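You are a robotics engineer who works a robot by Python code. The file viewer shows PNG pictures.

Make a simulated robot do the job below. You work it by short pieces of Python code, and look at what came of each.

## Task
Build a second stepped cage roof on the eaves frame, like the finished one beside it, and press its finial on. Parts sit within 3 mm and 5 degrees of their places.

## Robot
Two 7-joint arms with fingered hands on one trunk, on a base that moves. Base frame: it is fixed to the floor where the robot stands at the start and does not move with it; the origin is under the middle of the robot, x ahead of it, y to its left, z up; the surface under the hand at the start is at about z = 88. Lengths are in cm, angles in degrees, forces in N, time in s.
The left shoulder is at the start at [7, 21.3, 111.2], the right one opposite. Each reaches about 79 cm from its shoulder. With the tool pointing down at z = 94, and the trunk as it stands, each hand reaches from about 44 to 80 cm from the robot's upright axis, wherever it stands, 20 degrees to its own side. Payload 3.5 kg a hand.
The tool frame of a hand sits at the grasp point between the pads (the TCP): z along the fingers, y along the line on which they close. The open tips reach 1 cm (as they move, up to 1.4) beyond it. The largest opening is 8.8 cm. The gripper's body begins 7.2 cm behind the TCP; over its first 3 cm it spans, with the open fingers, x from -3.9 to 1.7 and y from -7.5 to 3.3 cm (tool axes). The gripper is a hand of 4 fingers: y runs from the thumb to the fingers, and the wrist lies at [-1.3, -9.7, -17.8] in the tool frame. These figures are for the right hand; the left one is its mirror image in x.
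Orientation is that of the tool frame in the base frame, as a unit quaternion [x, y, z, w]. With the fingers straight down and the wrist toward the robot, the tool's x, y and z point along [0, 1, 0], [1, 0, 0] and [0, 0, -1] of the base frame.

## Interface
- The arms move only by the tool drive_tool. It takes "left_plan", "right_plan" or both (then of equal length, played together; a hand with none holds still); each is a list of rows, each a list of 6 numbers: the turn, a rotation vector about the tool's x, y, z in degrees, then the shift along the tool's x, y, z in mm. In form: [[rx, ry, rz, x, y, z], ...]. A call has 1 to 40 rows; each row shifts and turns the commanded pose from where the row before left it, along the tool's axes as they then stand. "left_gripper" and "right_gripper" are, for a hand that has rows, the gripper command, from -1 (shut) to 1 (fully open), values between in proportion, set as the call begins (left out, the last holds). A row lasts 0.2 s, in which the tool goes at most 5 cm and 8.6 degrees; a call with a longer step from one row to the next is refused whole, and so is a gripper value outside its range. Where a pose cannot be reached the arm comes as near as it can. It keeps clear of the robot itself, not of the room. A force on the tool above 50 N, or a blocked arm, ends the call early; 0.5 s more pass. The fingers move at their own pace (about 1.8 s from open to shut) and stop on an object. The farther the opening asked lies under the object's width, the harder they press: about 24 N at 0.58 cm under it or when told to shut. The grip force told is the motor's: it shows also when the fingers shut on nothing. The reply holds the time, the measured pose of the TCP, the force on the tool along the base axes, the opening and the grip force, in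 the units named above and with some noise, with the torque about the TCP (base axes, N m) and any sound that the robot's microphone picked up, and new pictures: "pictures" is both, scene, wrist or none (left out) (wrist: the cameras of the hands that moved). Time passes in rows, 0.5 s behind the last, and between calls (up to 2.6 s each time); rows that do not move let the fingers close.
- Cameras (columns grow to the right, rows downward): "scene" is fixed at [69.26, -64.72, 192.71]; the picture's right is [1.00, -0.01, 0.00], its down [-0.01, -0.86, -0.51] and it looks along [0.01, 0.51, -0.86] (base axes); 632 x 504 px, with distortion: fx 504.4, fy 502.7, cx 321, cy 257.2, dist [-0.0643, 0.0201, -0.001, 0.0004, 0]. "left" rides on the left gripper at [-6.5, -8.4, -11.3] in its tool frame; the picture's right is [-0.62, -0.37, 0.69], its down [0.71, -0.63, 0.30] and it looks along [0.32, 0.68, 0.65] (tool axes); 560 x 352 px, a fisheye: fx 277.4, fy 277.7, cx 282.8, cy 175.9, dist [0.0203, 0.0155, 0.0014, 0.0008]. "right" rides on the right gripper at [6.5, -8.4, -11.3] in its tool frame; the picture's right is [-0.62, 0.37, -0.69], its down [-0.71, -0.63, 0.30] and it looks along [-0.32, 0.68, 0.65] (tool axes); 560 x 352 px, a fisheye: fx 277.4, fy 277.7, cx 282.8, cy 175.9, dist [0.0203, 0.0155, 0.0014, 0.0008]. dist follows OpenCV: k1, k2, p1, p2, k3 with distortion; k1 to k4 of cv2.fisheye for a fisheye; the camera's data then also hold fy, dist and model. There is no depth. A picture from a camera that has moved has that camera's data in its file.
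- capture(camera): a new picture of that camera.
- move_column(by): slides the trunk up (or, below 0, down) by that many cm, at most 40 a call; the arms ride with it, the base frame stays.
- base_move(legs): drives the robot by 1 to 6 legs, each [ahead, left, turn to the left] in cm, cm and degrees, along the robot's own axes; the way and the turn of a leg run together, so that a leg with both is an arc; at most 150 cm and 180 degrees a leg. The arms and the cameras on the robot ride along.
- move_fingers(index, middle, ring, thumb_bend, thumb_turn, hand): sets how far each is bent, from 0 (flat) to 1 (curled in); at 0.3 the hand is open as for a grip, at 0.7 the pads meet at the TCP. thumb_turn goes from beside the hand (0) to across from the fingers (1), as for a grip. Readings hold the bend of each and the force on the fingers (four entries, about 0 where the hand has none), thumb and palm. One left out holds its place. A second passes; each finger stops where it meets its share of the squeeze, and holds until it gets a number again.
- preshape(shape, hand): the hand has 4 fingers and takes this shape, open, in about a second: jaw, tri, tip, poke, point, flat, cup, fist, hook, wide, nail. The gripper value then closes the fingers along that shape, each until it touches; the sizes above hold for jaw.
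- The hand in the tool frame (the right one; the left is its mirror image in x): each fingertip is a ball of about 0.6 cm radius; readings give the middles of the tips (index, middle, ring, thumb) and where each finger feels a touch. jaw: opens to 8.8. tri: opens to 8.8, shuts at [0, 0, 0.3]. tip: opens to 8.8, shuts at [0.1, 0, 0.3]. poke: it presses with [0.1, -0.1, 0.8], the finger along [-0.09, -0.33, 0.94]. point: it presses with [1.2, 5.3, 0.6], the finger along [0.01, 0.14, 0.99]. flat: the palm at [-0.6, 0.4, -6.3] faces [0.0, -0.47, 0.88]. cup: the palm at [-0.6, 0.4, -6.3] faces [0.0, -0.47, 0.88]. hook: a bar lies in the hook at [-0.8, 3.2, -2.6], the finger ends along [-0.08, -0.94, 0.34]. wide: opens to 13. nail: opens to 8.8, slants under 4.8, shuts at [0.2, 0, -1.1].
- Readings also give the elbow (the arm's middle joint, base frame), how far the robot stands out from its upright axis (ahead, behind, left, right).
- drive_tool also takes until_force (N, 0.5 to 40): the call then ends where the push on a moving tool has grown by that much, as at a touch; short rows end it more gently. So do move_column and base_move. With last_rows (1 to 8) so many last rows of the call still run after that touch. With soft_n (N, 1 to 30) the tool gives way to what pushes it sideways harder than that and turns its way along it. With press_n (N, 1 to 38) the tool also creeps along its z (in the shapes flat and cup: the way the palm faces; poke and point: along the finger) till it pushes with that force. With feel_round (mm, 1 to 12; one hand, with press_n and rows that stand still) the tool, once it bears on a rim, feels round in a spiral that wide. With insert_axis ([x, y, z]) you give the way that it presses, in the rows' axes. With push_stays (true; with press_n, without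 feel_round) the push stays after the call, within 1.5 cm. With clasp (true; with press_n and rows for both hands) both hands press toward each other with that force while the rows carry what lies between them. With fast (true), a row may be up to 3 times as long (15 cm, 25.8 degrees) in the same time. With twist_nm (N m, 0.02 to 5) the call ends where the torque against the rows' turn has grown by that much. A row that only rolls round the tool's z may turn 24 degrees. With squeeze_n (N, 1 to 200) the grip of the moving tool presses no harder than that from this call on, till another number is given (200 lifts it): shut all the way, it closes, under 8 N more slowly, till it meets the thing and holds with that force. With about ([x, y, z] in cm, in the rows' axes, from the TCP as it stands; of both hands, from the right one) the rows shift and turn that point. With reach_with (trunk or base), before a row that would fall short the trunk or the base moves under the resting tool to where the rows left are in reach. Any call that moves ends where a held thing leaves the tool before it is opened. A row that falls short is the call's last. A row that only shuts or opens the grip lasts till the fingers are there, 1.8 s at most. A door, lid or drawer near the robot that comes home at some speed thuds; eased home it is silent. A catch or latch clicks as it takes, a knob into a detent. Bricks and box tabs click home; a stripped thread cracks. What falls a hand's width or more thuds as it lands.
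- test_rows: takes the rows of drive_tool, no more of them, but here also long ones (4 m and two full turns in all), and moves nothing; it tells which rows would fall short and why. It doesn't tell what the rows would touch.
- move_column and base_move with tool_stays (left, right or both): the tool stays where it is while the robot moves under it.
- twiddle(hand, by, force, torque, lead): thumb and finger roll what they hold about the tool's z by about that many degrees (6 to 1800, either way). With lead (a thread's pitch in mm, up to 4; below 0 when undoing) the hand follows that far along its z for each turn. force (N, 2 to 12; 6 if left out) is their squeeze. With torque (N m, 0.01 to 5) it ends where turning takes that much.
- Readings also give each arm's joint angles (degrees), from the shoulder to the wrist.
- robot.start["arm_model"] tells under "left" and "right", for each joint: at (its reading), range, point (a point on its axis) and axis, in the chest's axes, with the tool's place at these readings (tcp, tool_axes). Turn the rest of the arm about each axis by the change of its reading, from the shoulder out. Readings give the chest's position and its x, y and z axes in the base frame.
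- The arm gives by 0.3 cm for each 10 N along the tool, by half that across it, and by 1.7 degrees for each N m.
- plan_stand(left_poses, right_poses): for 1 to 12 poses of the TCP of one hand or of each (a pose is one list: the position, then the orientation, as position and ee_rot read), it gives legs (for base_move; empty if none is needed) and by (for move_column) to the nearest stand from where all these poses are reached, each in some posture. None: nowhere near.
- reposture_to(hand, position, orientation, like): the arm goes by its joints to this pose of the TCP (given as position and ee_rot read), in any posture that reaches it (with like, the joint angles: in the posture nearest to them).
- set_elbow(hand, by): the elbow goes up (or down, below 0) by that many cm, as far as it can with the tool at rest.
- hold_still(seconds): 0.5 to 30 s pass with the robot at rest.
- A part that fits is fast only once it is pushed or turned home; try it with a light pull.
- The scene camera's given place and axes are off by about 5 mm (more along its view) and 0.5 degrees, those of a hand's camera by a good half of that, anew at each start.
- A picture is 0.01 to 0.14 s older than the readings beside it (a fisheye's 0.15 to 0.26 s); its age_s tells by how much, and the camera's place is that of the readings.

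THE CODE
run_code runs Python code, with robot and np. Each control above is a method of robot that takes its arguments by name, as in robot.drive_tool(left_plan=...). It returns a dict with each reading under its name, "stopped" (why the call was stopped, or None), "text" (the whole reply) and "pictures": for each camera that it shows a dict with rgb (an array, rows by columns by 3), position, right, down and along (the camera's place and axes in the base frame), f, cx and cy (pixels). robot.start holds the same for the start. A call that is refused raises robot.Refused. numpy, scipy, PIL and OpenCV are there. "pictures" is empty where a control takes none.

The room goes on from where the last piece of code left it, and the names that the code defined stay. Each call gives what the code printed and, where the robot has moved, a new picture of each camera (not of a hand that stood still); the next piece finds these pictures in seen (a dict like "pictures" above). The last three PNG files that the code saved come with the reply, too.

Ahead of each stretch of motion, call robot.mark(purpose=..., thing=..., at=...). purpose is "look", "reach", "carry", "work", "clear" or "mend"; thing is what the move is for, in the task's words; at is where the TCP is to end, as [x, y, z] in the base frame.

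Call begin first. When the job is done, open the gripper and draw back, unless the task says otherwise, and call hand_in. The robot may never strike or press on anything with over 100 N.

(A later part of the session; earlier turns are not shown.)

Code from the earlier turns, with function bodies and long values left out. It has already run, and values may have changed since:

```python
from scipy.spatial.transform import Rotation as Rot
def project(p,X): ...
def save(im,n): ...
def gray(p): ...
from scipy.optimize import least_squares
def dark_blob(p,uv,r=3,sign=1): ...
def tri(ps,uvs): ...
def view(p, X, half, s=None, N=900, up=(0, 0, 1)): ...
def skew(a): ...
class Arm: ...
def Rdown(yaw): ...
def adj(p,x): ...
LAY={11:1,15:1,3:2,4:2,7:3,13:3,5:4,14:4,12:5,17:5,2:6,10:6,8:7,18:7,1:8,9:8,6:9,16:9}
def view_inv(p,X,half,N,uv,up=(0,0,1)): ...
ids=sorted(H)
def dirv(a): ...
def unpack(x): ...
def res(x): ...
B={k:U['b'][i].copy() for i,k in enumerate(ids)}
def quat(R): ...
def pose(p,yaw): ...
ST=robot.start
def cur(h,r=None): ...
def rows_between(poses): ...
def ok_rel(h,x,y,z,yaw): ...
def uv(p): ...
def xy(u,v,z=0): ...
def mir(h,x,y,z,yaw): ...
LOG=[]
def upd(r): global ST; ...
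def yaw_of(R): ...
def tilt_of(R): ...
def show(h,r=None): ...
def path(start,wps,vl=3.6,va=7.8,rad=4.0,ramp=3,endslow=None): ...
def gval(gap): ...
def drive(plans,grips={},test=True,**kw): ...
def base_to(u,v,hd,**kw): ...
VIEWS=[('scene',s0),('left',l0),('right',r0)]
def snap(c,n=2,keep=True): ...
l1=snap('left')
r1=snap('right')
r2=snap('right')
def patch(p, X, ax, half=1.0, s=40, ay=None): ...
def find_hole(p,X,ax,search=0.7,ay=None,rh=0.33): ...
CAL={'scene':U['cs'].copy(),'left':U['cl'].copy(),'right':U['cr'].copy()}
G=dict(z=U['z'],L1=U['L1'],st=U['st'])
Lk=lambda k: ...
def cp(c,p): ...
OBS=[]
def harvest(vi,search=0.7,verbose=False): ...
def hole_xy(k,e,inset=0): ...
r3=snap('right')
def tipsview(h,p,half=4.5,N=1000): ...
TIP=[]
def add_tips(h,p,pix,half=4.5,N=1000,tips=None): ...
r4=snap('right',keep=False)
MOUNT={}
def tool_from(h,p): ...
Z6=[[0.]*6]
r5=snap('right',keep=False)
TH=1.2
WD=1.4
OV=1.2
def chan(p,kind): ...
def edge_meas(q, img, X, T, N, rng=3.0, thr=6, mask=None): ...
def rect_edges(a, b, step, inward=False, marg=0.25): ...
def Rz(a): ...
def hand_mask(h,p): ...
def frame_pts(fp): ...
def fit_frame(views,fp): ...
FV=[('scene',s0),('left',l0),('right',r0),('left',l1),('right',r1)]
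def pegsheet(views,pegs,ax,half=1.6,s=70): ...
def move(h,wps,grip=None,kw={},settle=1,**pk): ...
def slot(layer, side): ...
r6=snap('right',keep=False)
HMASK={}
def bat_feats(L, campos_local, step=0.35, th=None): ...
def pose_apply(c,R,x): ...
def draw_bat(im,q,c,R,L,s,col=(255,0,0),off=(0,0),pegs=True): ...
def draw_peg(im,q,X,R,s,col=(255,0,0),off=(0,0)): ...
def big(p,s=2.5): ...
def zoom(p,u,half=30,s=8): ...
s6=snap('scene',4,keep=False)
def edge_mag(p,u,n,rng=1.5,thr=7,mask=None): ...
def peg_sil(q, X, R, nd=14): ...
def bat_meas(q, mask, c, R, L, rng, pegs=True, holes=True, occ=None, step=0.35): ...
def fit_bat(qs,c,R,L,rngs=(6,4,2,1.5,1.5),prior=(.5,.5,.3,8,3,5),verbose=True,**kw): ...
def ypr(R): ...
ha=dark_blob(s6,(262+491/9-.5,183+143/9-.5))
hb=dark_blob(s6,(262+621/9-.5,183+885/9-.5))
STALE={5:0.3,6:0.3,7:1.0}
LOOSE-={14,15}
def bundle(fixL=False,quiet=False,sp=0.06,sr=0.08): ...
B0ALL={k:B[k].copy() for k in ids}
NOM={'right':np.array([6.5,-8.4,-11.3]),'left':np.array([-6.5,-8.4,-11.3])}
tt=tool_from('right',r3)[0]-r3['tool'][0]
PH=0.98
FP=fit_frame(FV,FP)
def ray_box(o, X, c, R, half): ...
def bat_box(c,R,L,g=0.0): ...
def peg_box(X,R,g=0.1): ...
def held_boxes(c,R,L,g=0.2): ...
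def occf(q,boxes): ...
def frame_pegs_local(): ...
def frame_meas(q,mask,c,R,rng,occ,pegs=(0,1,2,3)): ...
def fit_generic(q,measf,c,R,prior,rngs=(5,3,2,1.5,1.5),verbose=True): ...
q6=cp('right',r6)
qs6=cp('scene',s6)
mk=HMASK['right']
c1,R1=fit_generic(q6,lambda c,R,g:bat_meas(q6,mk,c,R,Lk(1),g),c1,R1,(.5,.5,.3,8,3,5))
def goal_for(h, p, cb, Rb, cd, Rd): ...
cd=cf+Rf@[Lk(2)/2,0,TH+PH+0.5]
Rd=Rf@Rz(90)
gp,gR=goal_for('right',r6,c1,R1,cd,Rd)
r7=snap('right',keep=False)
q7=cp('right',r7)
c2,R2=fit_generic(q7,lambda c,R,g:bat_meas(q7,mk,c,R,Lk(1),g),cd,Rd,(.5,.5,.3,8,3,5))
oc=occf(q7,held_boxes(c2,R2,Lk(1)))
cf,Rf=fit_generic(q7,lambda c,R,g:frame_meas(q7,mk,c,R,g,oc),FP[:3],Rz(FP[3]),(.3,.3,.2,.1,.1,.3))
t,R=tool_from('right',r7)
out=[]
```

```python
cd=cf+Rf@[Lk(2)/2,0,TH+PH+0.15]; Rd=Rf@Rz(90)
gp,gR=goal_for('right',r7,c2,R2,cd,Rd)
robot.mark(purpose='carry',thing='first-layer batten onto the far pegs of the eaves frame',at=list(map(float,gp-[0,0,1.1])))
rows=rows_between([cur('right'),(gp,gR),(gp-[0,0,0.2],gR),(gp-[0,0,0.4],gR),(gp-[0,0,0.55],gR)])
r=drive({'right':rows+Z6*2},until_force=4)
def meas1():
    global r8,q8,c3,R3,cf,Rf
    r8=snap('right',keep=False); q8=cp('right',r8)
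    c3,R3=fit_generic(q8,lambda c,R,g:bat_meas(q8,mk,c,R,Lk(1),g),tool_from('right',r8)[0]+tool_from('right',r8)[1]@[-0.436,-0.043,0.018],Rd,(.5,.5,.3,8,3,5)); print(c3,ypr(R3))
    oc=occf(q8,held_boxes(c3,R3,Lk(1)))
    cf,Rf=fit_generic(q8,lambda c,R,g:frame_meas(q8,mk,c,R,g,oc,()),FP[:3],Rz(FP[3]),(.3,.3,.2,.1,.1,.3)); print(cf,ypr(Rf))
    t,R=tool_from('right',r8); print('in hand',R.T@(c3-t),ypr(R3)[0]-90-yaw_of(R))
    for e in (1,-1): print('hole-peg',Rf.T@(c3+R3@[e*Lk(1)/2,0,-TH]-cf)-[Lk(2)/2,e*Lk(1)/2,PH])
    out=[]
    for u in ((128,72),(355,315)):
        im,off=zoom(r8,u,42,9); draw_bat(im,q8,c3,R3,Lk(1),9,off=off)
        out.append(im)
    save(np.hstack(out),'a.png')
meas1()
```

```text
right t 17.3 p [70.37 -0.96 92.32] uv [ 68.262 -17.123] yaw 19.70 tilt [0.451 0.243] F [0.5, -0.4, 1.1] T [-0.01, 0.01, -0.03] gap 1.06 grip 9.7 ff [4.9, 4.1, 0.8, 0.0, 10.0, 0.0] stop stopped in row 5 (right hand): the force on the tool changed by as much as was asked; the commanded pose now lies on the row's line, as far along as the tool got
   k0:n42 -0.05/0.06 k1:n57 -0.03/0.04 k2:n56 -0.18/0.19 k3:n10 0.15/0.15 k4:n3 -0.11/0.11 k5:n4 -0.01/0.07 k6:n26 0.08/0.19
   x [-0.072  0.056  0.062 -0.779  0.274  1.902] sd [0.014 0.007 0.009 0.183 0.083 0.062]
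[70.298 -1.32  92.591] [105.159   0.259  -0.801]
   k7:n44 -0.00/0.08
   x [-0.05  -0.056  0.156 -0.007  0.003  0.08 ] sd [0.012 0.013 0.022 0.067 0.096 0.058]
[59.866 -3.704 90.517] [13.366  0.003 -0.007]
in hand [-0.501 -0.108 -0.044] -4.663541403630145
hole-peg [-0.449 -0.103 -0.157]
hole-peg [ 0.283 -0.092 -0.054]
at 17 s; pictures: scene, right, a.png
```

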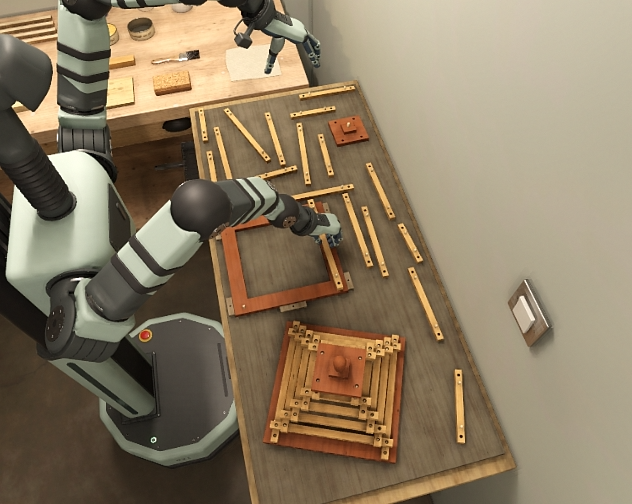

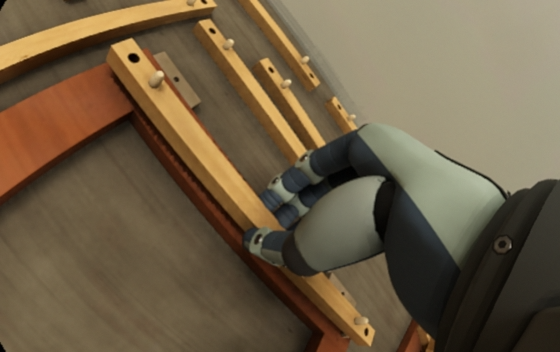

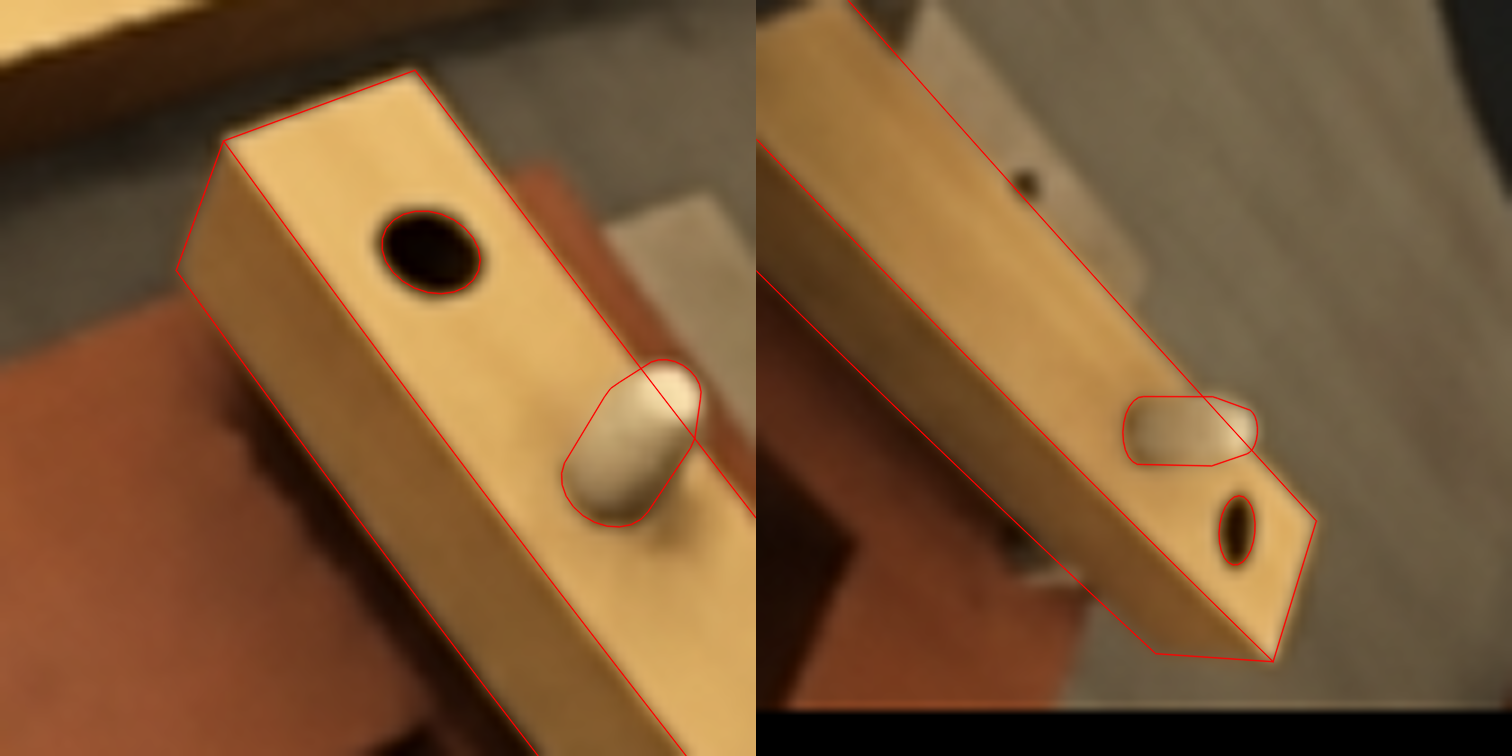

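```python
print(ST['right_fingertips'],LOG[-2]['right_fingertips']); print(r['text'][-900:])
s8=snap('scene',4,keep=False); l8=snap('left',3,keep=False)
qs=cp('scene',s8); ql=cp('left',l8)
im,off=zoom(s8,(326,245),55,9); draw_bat(im,qs,c3,R3,Lk(1),9,off=off,pegs=False); save(im,'a.png')
X=c3+R3@[Lk(1)/2,0,0]
im,off=zoom(l8,project(ql,X)[0],45,9); draw_bat(im,ql,c3,R3,Lk(1),9,off=off,pegs=False); save(im,'b.png')
save(big(r8),'c.png')
```

```text
[[0.43, 1.14, 0.37], [-0.85, 1.01, 0.2], [-2.35, 1.06, 0.09], [-0.08, -1.05, 0.15]] [[0.43, 1.14, 0.37], [-0.94, 0.99, 0.25], [-2.35, 1.06, 0.09], [-0.08, -1.05, 0.15]]
p_force: 9.7
right_shape: jaw
right_bend: [0.66, 0.67, 0.67, 0.66, 1.0]
right_finger forces: [4.9, 4.1, 0.8, 0.0, 10.0, 0.0]
right_fingertips: [[0.43, 1.14, 0.37], [-0.85, 1.01, 0.2], [-2.35, 1.06, 0.09], [-0.08, -1.05, 0.15]]
right_touch: [[0.47, 0.74, 0.32], [-0.92, 0.55, 0.14], [-2.24, 0.51, 0.09], [-0.11, -0.74, 0.16]]
right_joint angles: [129.0, -11.1, 34.5, 97.4, 29.9, 4.9, 9.5]
right_elbow: [51.42, -21.07, 132.15]
right joints allow a turn about the tool's z of: [20.0, -140.0]
trunk travel left (down, up): [-72.6, 11.4]
robot x, y, heading: [18.45, -14.16, 12.6]
stands out: [58.7, 26.5, 39.5, 27.4]
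chest position: [18.28, -14.08, 116.19]
chest axes: [[0.975, 0.222, -0.0029], [-0.222, 0.975, -0.001], [0.0027, 0.0016, 1.0]]
stopped in row 5 (right hand): the force on the tool changed by as much as was asked; the commanded pose now lies on the row's line, as far along as the tool got
at 17 s; pictures: a.png, b.png, c.png
```

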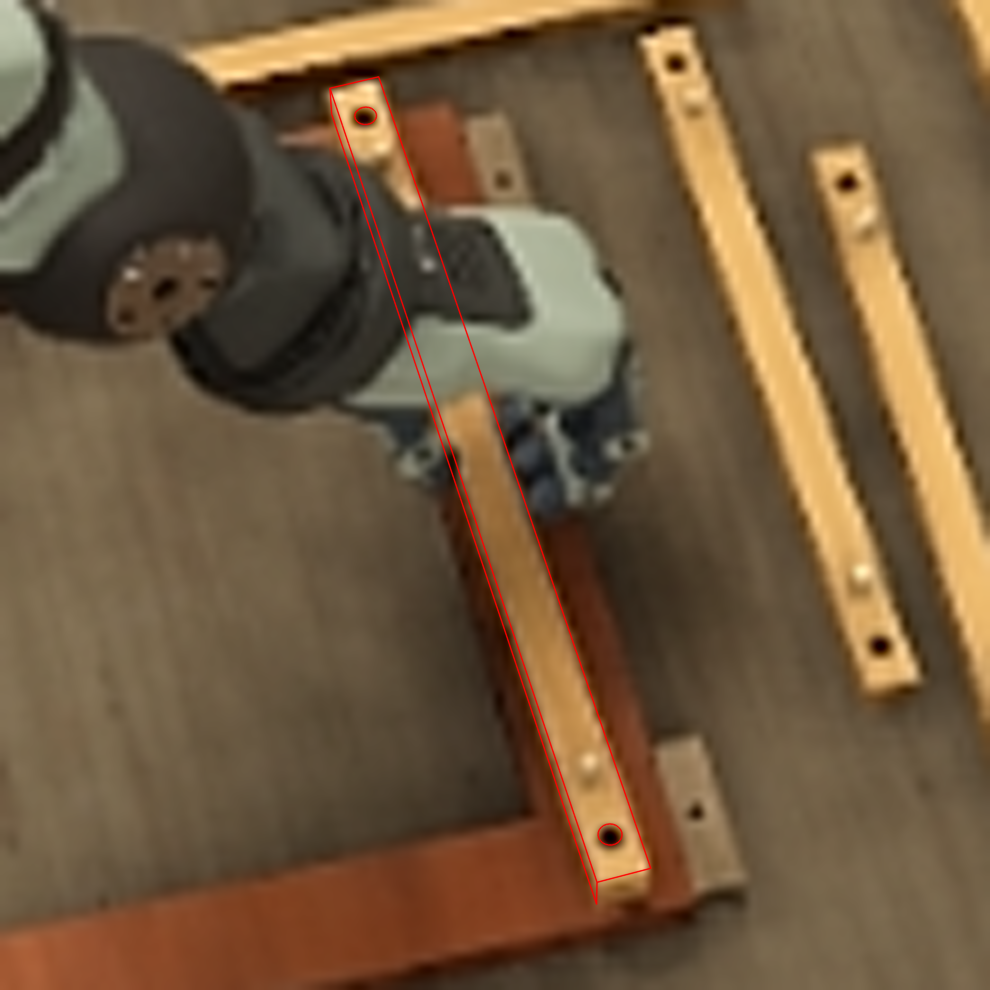

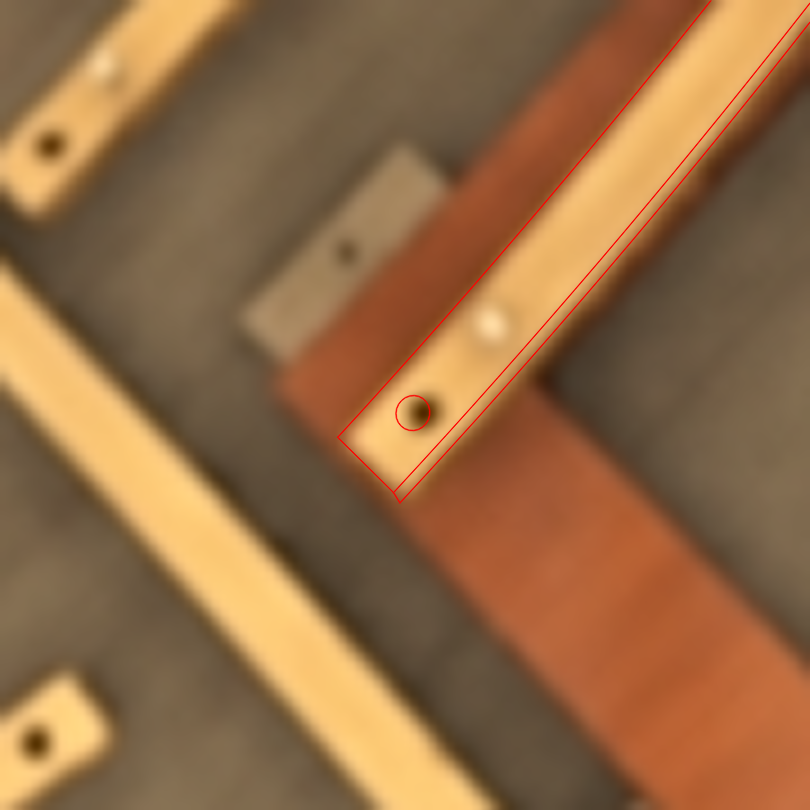

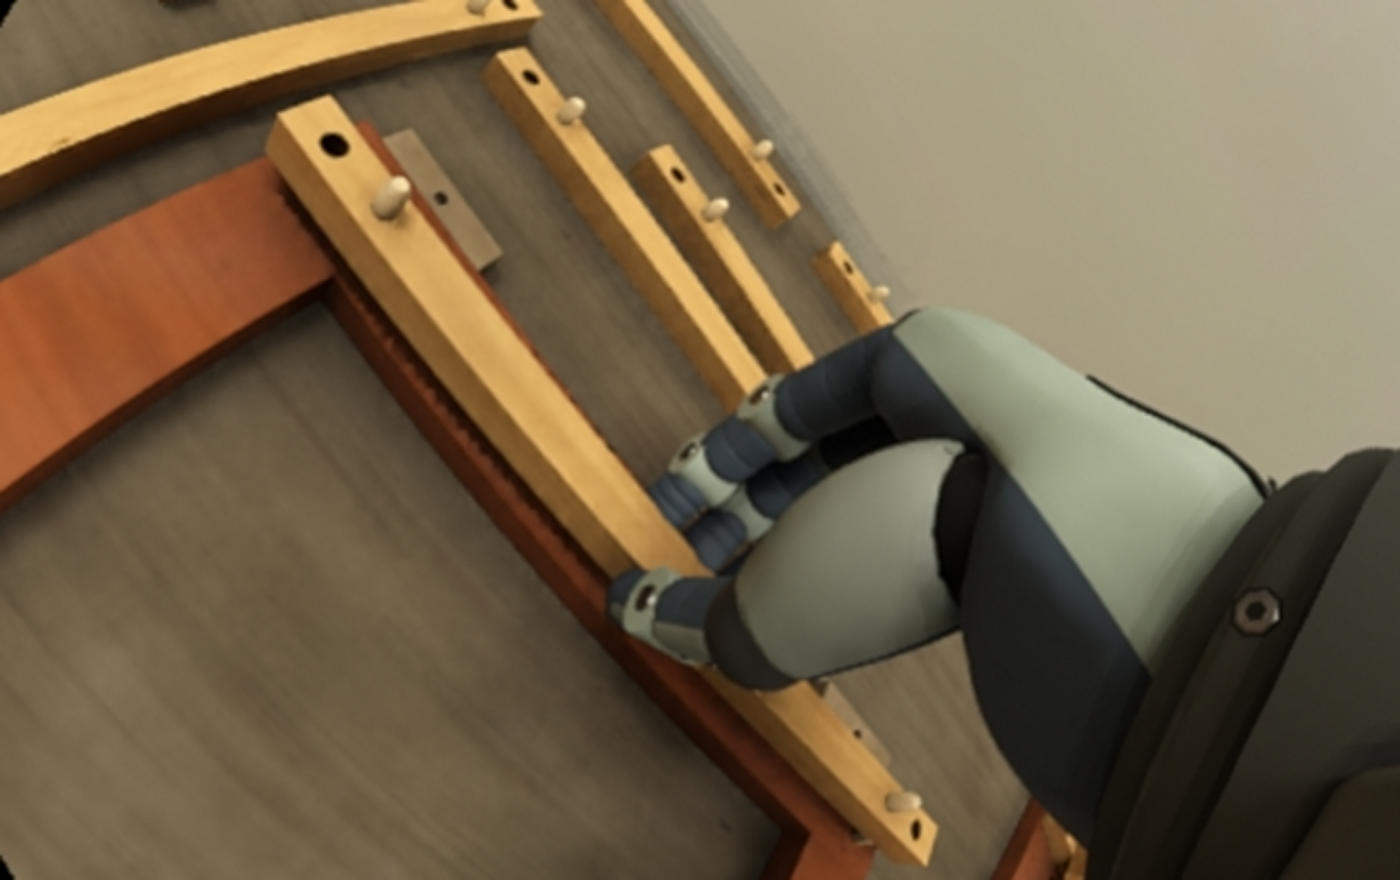

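```python
robot.mark(purpose='mend',thing='first-layer batten: realign over the pegs',at=[70.37,-0.96,92.8])
p0,R0=cur('right')
r=drive({'right':rows_between([(p0,R0),(p0+[0,0,0.3],R0),(p0+[0,0,0.5],R0)])+Z6*2})
meas1(); print(ST['right_fingertips'],ST.get('right_touch'))
```

```text
right t 18.4 p [70.35 -0.84 92.78] uv [ 68.27  -17.001] yaw 19.70 tilt [0.451 0.243] F [-0.1, -0.3, -2.0] T [0.01, 0.0, 0.02] gap 1.0 grip 10.1 ff [4.6, 3.9, 0.8, 0.0, 9.3, 0.0] stop None
   k0:n39 -0.09/0.11 k1:n57 -0.02/0.04 k2:n54 -0.12/0.12 k3:n10 0.11/0.11 k4:n3 -0.05/0.05 k5:n4 0.01/0.04 k6:n27 0.06/0.16
   x [-0.049  0.093  0.013 -4.003 -0.543  3.041] sd [0.012 0.006 0.009 0.19  0.078 0.055]
[70.364 -1.305 92.957] [106.316  -0.463  -4.043]
   k7:n47 0.01/0.08
   x [ 0.015 -0.104  0.178 -0.017 -0.001  0.062] sd [0.011 0.013 0.021 0.066 0.096 0.058]
[59.94  -3.736 90.539] [13.349 -0.001 -0.017]
in hand [-0.474 -0.141  0.006] -3.5602034673076695
hole-peg [-0.618 -0.044  0.339]
hole-peg [ 0.593 -0.012  0.143]
[[0.55, 1.09, 0.27], [-0.85, 1.01, 0.2], [-2.35, 1.06, 0.09], [-0.07, -1.15, 0.26]] [[0.53, 0.71, 0.35], [-0.92, 0.6, 0.12], [-2.27, 0.45, 0.07], [-0.08, -0.64, 0.29]]
at 18 s; pictures: scene, right, a.png
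```

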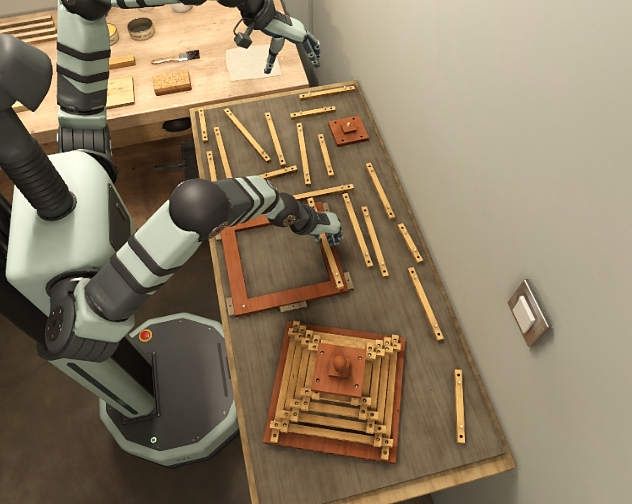

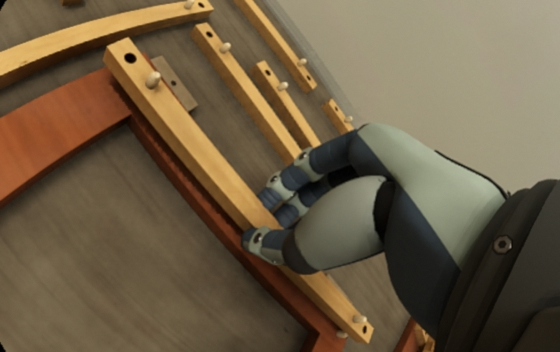

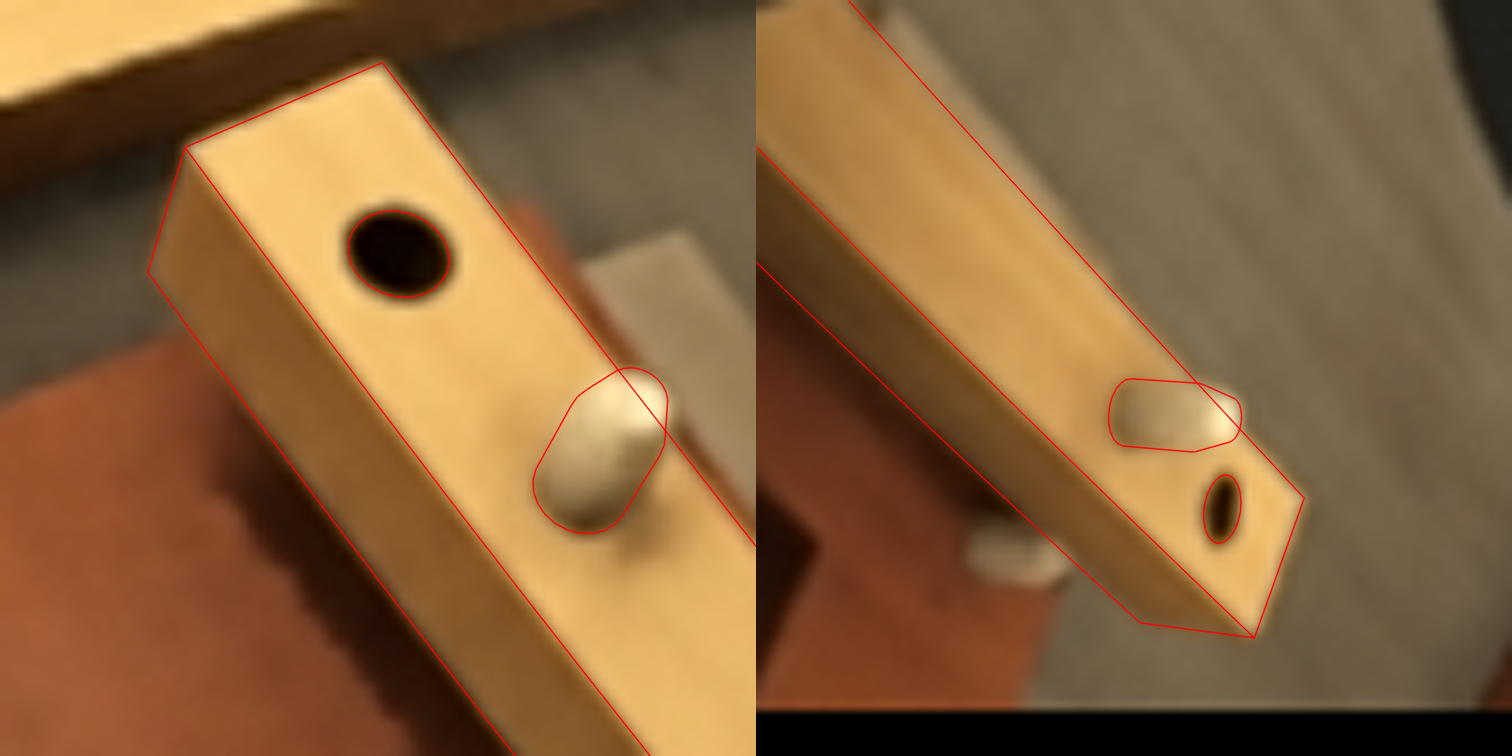

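```python
cd=cf+Rf@[Lk(2)/2,0,TH+PH+0.15]; Rd=Rf@Rz(90)
gp,gR=goal_for('right',r8,c3,R3,cd,Rd); print(gp,yaw_of(gR),tilt_of(gR))
r=move('right',[(gp,gR)],vl=0.5,va=2.5,ramp=1,settle=2)
meas1()
```

```text
[70.46  -0.776 92.68 ] 16.735458040435294 [4.513 0.002]
right t 19.4 p [70.53 -0.91 92.8 ] uv [ 68.429 -17.111] yaw 16.68 tilt [4.307 0.222] F [0.1, -1.1, -1.2] T [0.01, -0.01, 0.03] gap 1.0 grip 9.9 ff [4.6, 3.9, 0.9, 0.0, 9.3, 0.0] stop None
   k0:n42 -0.09/0.10 k1:n58 -0.02/0.04 k2:n58 -0.13/0.13 k3:n10 0.10/0.10 k4:n3 -0.12/0.12 k5:n4 0.01/0.04 k6:n26 0.06/0.22
   x [-0.036  0.084  0.021  0.276  0.188 -1.037] sd [0.013 0.006 0.01  0.186 0.085 0.055]
[70.407 -1.269 92.857] [102.312   0.207   0.273]
   k7:n48 0.02/0.09
   x [-0.014 -0.075  0.047  0.026 -0.01  -0.063] sd [0.009 0.012 0.02  0.068 0.097 0.054]
[59.905 -3.713 90.408] [13.223 -0.01   0.026]
in hand [-0.467 -0.13   0.004] -4.44988853789026
hole-peg [ 0.163 -0.028  0.22 ]
hole-peg [-0.209 -0.025  0.315]
at 19 s; pictures: scene, right, a.png
```

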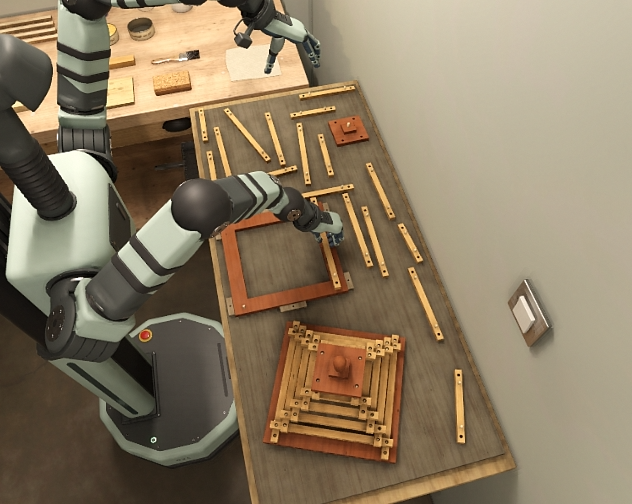

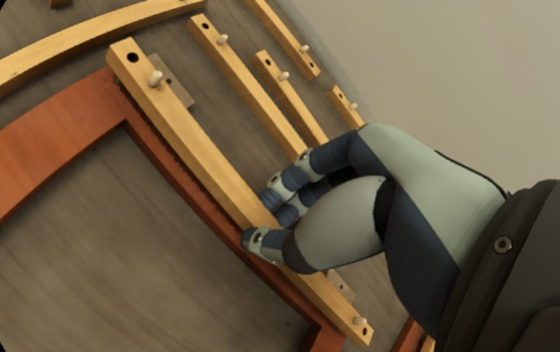

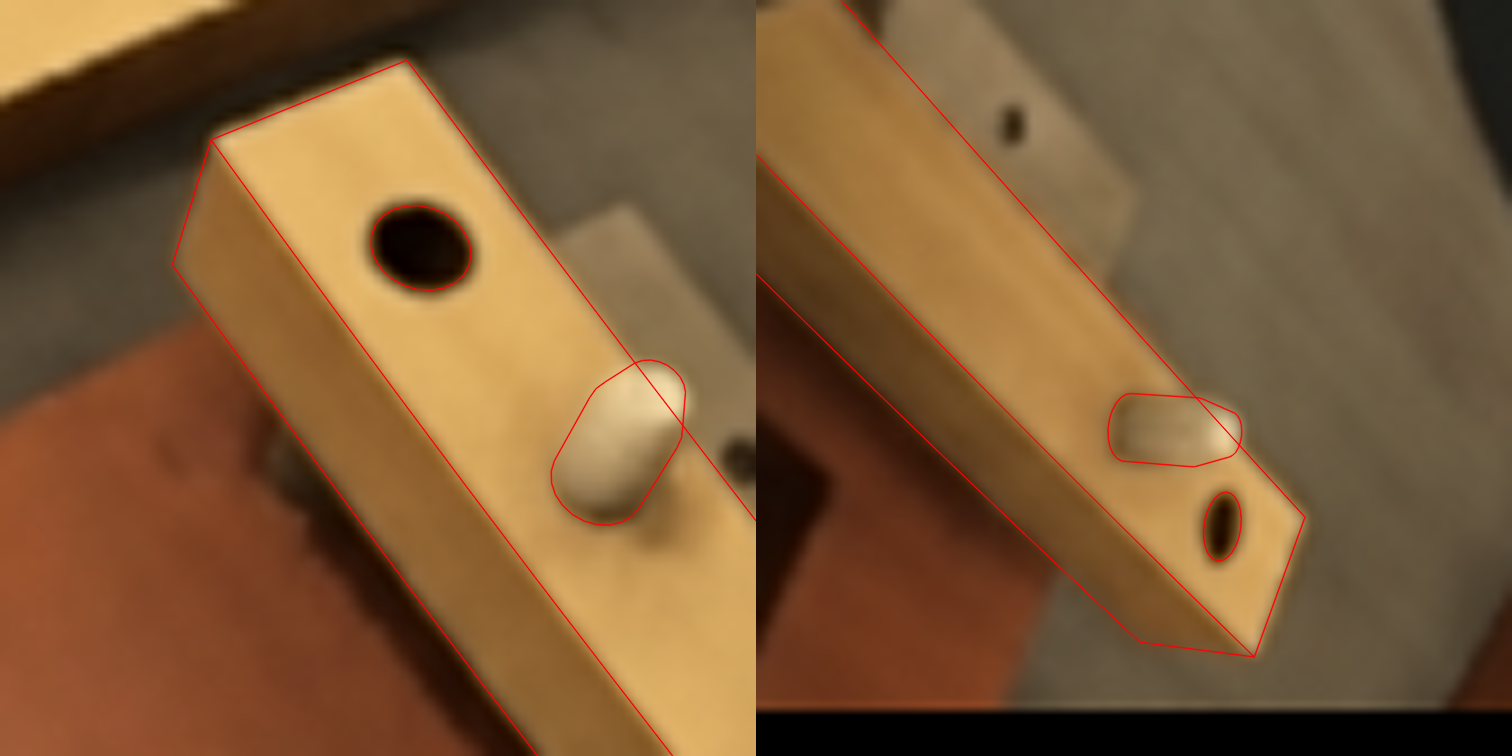

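```python
for i in range(2):
    r=upd(robot.hold_still(seconds=0.8)); show('right'); meas1(); print(ST['right_fingertips'],ST.get('right_touch'),ST['right_bend'])
```

```text
right t 20.2 p [70.54 -0.92 92.81] uv [ 68.436 -17.123] yaw 16.68 tilt [4.307 0.222] F [-0.9, 0.9, 0.1] T [0.0, 0.04, 0.01] gap 1.0 grip 10.1 ff [4.7, 3.9, 0.8, 0.1, 9.4, 0.1] stop None
   k0:n42 -0.09/0.10 k1:n58 -0.02/0.04 k2:n57 -0.14/0.14 k3:n10 0.10/0.10 k4:n3 -0.08/0.08 k5:n4 0.01/0.04 k6:n26 0.07/0.19
   x [-0.037  0.085  0.021  0.277  0.171 -1.021] sd [0.013 0.006 0.01  0.186 0.084 0.055]
[70.415 -1.286 92.863] [102.328   0.19    0.274]
   k7:n48 0.01/0.07
   x [-0.004 -0.087  0.05   0.01  -0.015 -0.016] sd [0.009 0.012 0.02  0.067 0.096 0.052]
[59.918 -3.723 90.41 ] [13.27  -0.015  0.01 ]
in hand [-0.468 -0.131  0.003] -4.442235328295972
hole-peg [ 0.163 -0.042  0.228]
hole-peg [-0.222 -0.039  0.31 ]
[[0.55, 1.09, 0.27], [-0.85, 1.01, 0.2], [-2.35, 1.06, 0.09], [-0.07, -1.15, 0.26]] [[0.56, 0.75, 0.32], [-0.94, 0.53, 0.24], [-2.19, 0.52, 0.09], [-0.14, -0.68, 0.35]] [0.67, 0.68, 0.67, 0.67, 1.0]
right t 21.0 p [70.55 -0.92 92.81] uv [ 68.446 -17.125] yaw 16.68 tilt [4.307 0.222] F [0.1, 0.3, -0.1] T [0.03, 0.02, -0.01] gap 1.0 grip 10.3 ff [5.0, 3.4, 0.6, 0.0, 9.1, 0.0] stop None
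   k0:n43 -0.07/0.07 k1:n58 -0.03/0.04 k2:n57 -0.15/0.15 k3:n10 0.11/0.11 k4:n3 -0.22/0.22 k5:n4 0.00/0.02 k6:n26 -0.00/0.24
   x [-0.038  0.086  0.022  0.309  0.162 -1.084] sd [0.013 0.006 0.01  0.188 0.085 0.055]
[70.414 -1.286 92.863] [102.265   0.182   0.306]
   k7:n48 -0.01/0.07
   x [-0.007 -0.085  0.048  0.024 -0.017 -0.056] sd [0.009 0.012 0.02  0.067 0.096 0.053]
[59.915 -3.722 90.409] [13.231 -0.017  0.024]
in hand [-0.469 -0.133  0.003] -4.505855638179288
hole-peg [ 0.169 -0.037  0.229]
hole-peg [-0.226 -0.034  0.313]
[[0.55, 1.09, 0.27], [-0.85, 1.01, 0.2], [-2.36, 0.88, 0.01], [-0.06, -1.12, 0.24]] [[0.63, 0.76, 0.33], [-0.92, 0.58, 0.21], [-2.28, 0.36, 0.09], [-0.01, -0.65, 0.3]] [0.67, 0.68, 0.68, 0.67, 1.0]
at 21 s; pictures: scene, a.png
```

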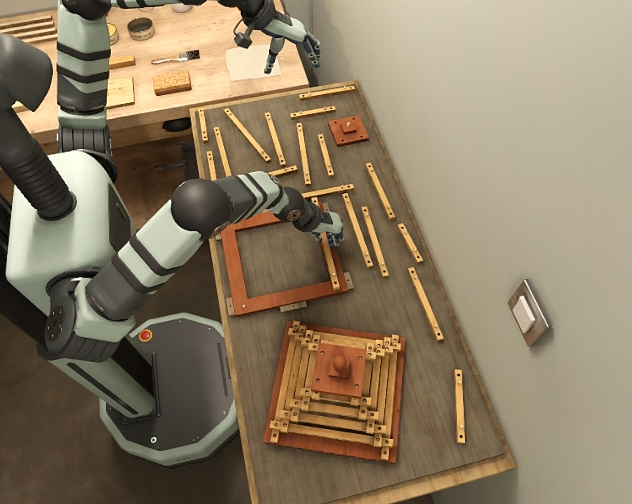

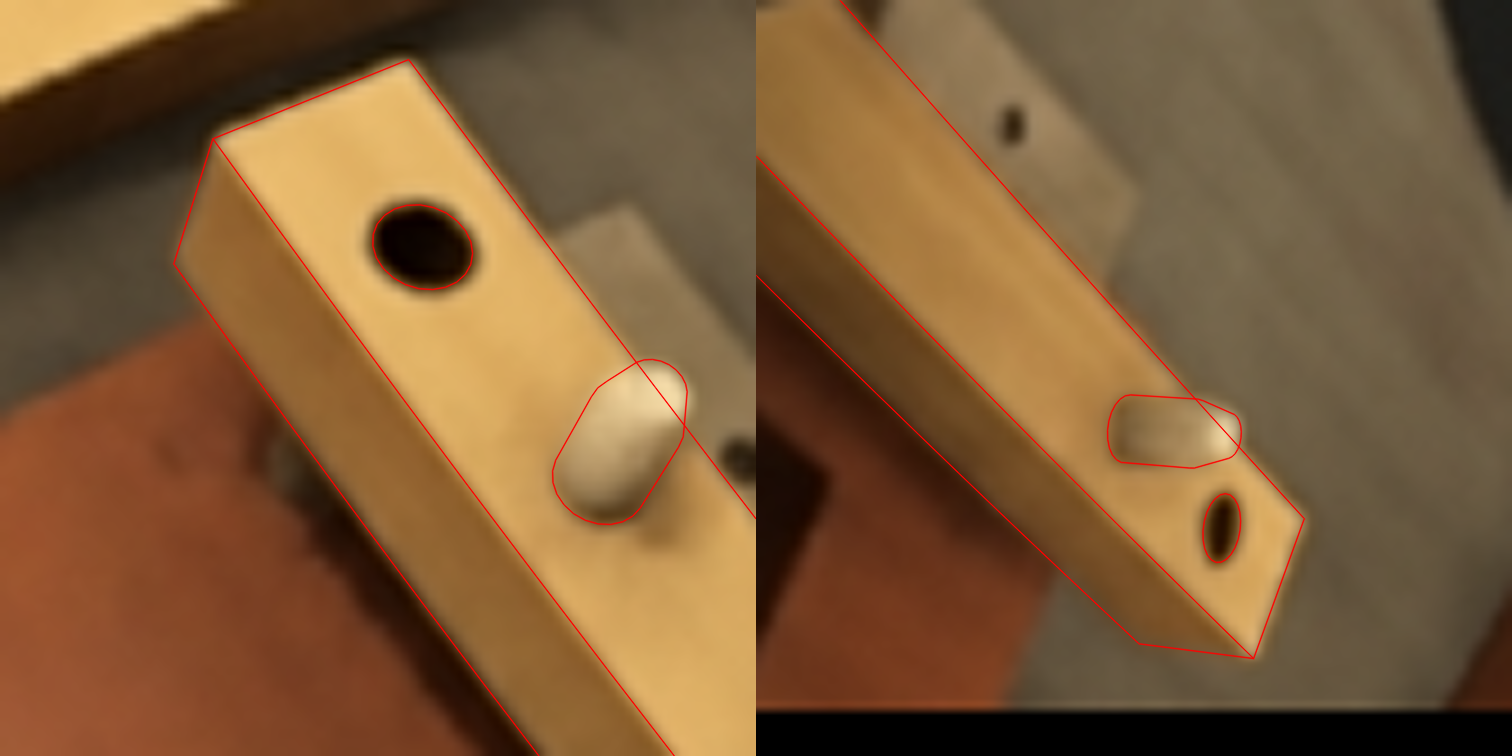

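```python
robot.mark(purpose='carry',thing='first-layer batten onto the far pegs of the eaves frame',at=[70.5,-0.9,91.6])
cd=cf+Rf@[Lk(2)/2,0,TH+PH+0.08]; Rd=Rf@Rz(90)
gp,gR=goal_for('right',r8,c3,R3,cd,Rd); print(gp,yaw_of(gR),tilt_of(gR))
r=drive({'right':rows_between([cur('right'),(gp,gR)])+Z6*2})
meas1()
```

```text
[70.556 -0.885 92.622] 17.660365840758068 [3.969 0.403]
right t 21.7 p [70.52 -0.67 92.64] uv [ 68.474 -16.875] yaw 17.66 tilt [3.85  0.024] F [0.1, -0.6, -0.1] T [0.04, 0.01, -0.02] gap 1.0 grip 10.5 ff [5.1, 3.4, 0.7, 0.1, 9.2, 0.0] stop None
   k0:n44 -0.08/0.08 k1:n57 -0.04/0.05 k2:n56 -0.18/0.18 k3:n9 0.07/0.07 k4:n3 -0.18/0.18 k5:n4 -0.00/0.02 k6:n27 -0.03/0.20
   x [ 0.001  0.1    0.029 -0.18   0.666 -2.049] sd [0.013 0.007 0.009 0.188 0.085 0.058]
[70.356 -1.08  92.74 ] [101.181   0.638  -0.208]
   k7:n48 0.02/0.10
   x [-0.043 -0.021  0.111  0.053 -0.036 -0.131] sd [0.009 0.012 0.022 0.066 0.096 0.052]
[59.864 -3.668 90.472] [13.155 -0.036  0.053]
in hand [-0.427 -0.145 -0.004] -6.514463248796098
hole-peg [ 0.413  0.112 -0.06 ]
hole-peg [-0.393  0.128  0.223]
at 22 s; pictures: scene, a.png
```

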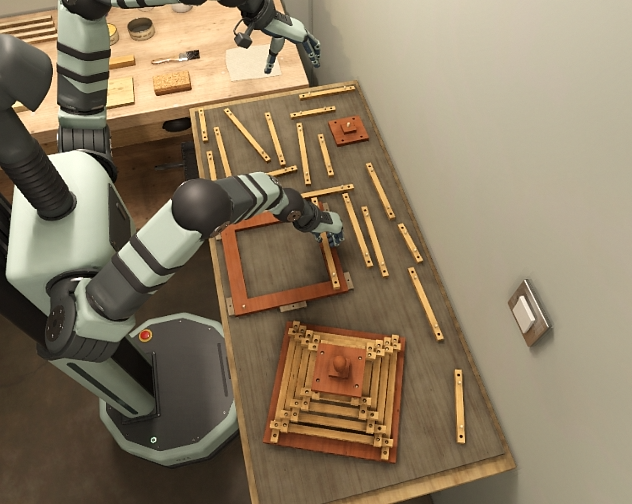

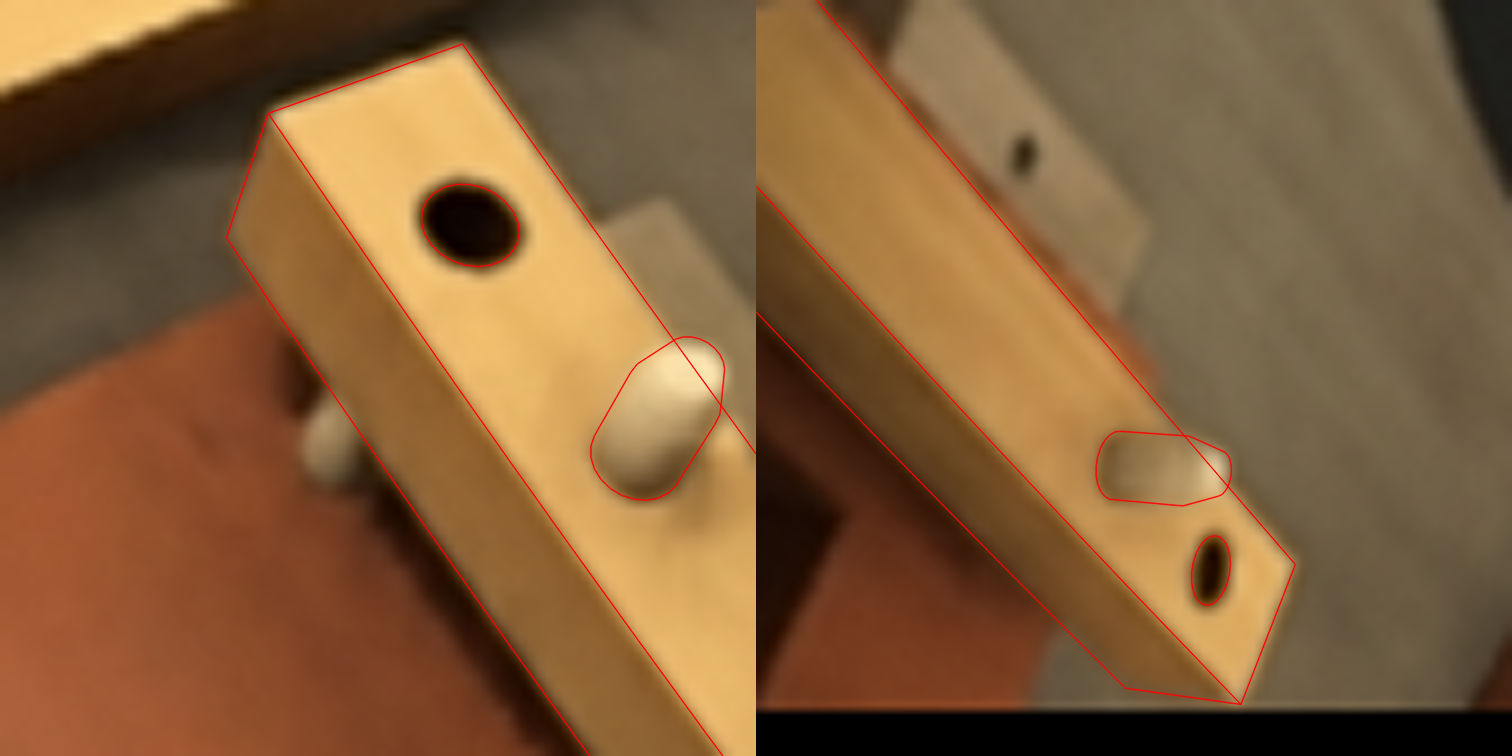

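```python
def Ry(a): return Rot.from_euler('y',a,degrees=True).as_matrix()
def bat_pose(n,f,L=None,base=None):
    # batten pose from the offsets (across, along, height) of the +end and -end holes' lower mouths from the peg tips
    L=Lk(1); A=np.array([Lk(2)/2,L/2,PH])+n; Bq=np.array([Lk(2)/2,-L/2,PH])+f
    x=(A-Bq)/np.linalg.norm(A-Bq); y=np.cross([0,0,1],x); y/=np.linalg.norm(y); R=np.stack([x,y,np.cross(x,y)],1)
    return cf+Rf@((A+Bq)/2+R[:,2]*TH), Rf@R
seq=[([0.41,0,-0.25],[-0.39,0,0.35]),([0.25,0,-0.3],[-0.25,0,0.35]),([0.1,0,-0.3],[-0.1,0,0.35]),([-0.05,0,-0.3],[0.05,0,0.35]),([-0.2,0,-0.3],[0.2,0,0.35])]
ps=[goal_for('right',r8,c3,R3,*bat_pose(np.array(a),np.array(b))) for a,b in seq]
r=drive({'right':rows_between([cur('right')]+ps)+Z6*2})
meas1()
```

```text
right t 23.4 p [70.53 -0.84 92.56] uv [ 68.445 -17.043] yaw 20.43 tilt [ 4.311 -0.623] F [0.4, 0.8, -0.7] T [0.01, 0.01, -0.04] gap 1.0 grip 10.1 ff [5.4, 3.5, 0.6, 0.0, 9.4, 0.0] stop None
   k0:n44 -0.08/0.08 k1:n56 -0.03/0.04 k2:n57 -0.13/0.13 k3:n8 0.09/0.09 k4:n3 -0.20/0.20 k5:n4 -0.00/0.04 k6:n26 0.00/0.22
   x [-0.004  0.087  0.022  0.08   0.643 -0.012] sd [0.014 0.006 0.009 0.185 0.087 0.059]
[70.457 -1.196 92.55 ] [103.219   0.619   0.063]
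   k7:n46 0.02/0.07
   x [ 0.023  0.014  0.078  0.085 -0.015 -0.179] sd [0.011 0.012 0.022 0.069 0.096 0.055]
[59.921 -3.619 90.438] [13.107 -0.014  0.086]
in hand [-0.429 -0.131  0.003] -7.204419776676303
hole-peg [-0.013 -0.042 -0.215]
hole-peg [ 0.033 -0.04   0.073]
at 23 s; pictures: scene, a.png
```

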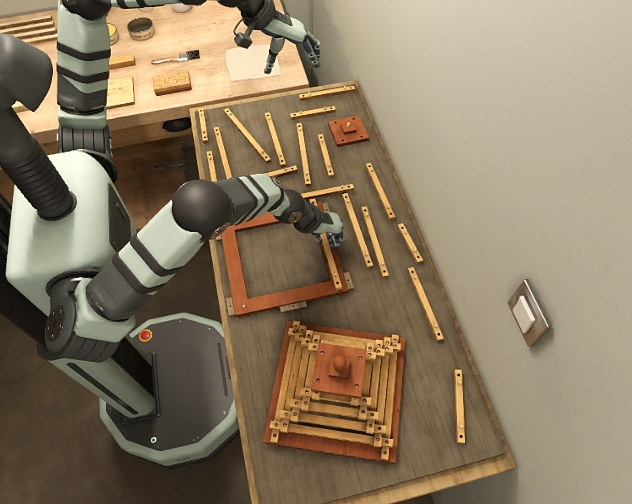

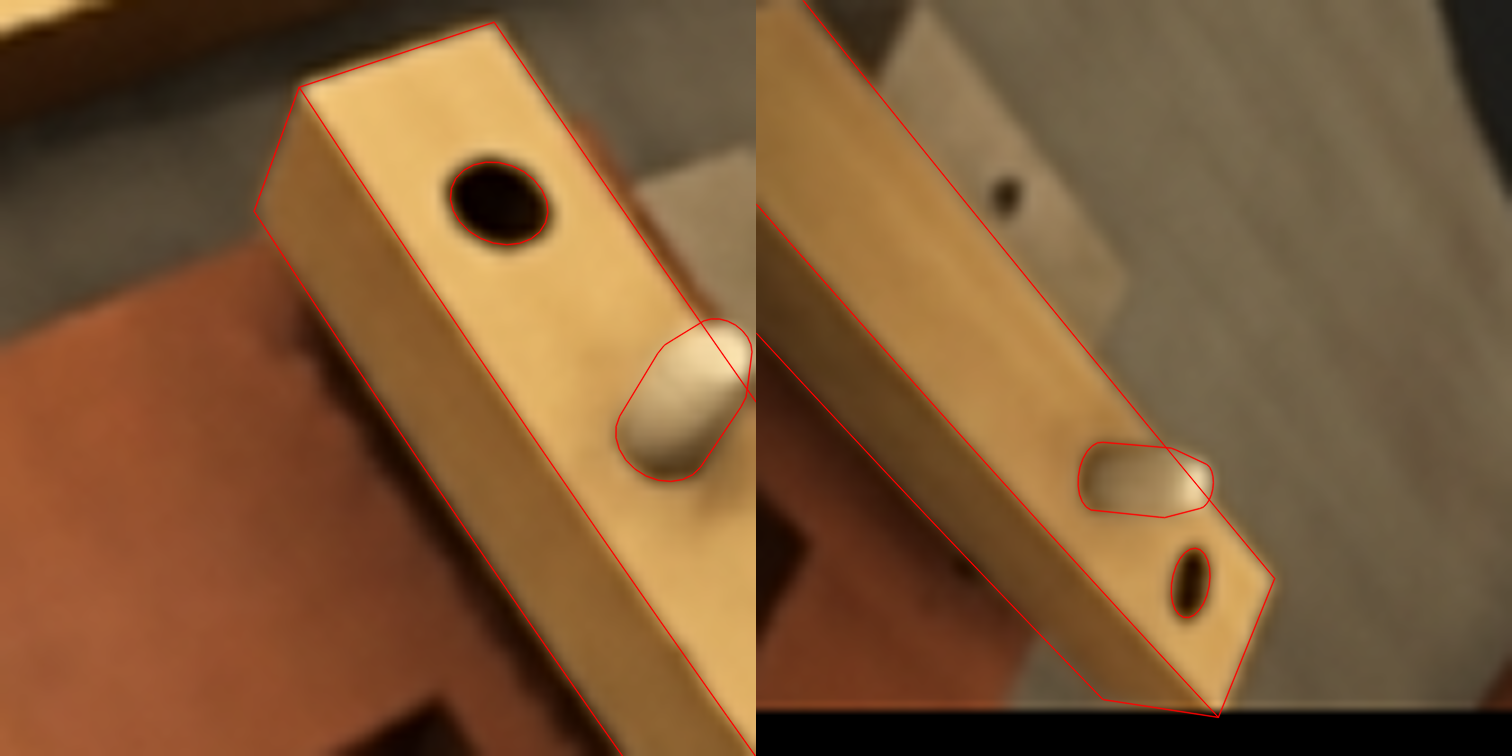

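```python
seq=[([0,0,-0.35],[0,0,-0.15]),([0,0,-0.5],[0,0,-0.4]),([0,0,-0.7],[0,0,-0.65]),([0,0,-0.9],[0,0,-0.9]),([0,0,-1.05],[0,0,-1.05])]
ps=[goal_for('right',r8,c3,R3,*bat_pose(np.array(a),np.array(b))) for a,b in seq]
r=drive({'right':rows_between([cur('right')]+ps)+Z6*2},until_force=6)
meas1()
```

```text
right t 24.7 p [70.56 -0.74 92.35] uv [ 68.497 -16.952] yaw 20.54 tilt [ 4.163 -0.234] F [0.1, -0.1, 2.1] T [0.0, 0.08, 0.0] gap 1.07 grip 9.8 ff [5.1, 4.1, 0.8, 0.0, 9.8, 0.0] stop stopped in row 4 (right hand): the force on the tool changed by as much as was asked; the commanded pose now lies on the row's line, as far along as the tool got
   k0:n44 -0.05/0.06 k1:n57 -0.03/0.05 k2:n58 -0.17/0.17 k3:n9 0.10/0.10 k4:n3 -0.15/0.15 k5:n4 -0.02/0.06 k6:n26 0.01/0.17
   x [-0.039  0.097  0.099  0.786  0.176  1.073] sd [0.013 0.006 0.01  0.184 0.085 0.059]
[70.306 -1.162 92.49 ] [104.305   0.145   0.77 ]
   k7:n46 0.00/0.06
   x [-0.129  0.025  0.058  0.043 -0.018 -0.055] sd [0.01  0.012 0.022 0.068 0.096 0.054]
[59.771 -3.643 90.419] [13.231 -0.018  0.043]
in hand [-0.463 -0.151 -0.073] -6.202540207958627
hole-peg [-0.212 -0.001 -0.15 ]
hole-peg [ 0.227  0.003 -0.074]
at 25 s; pictures: scene, a.png
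```

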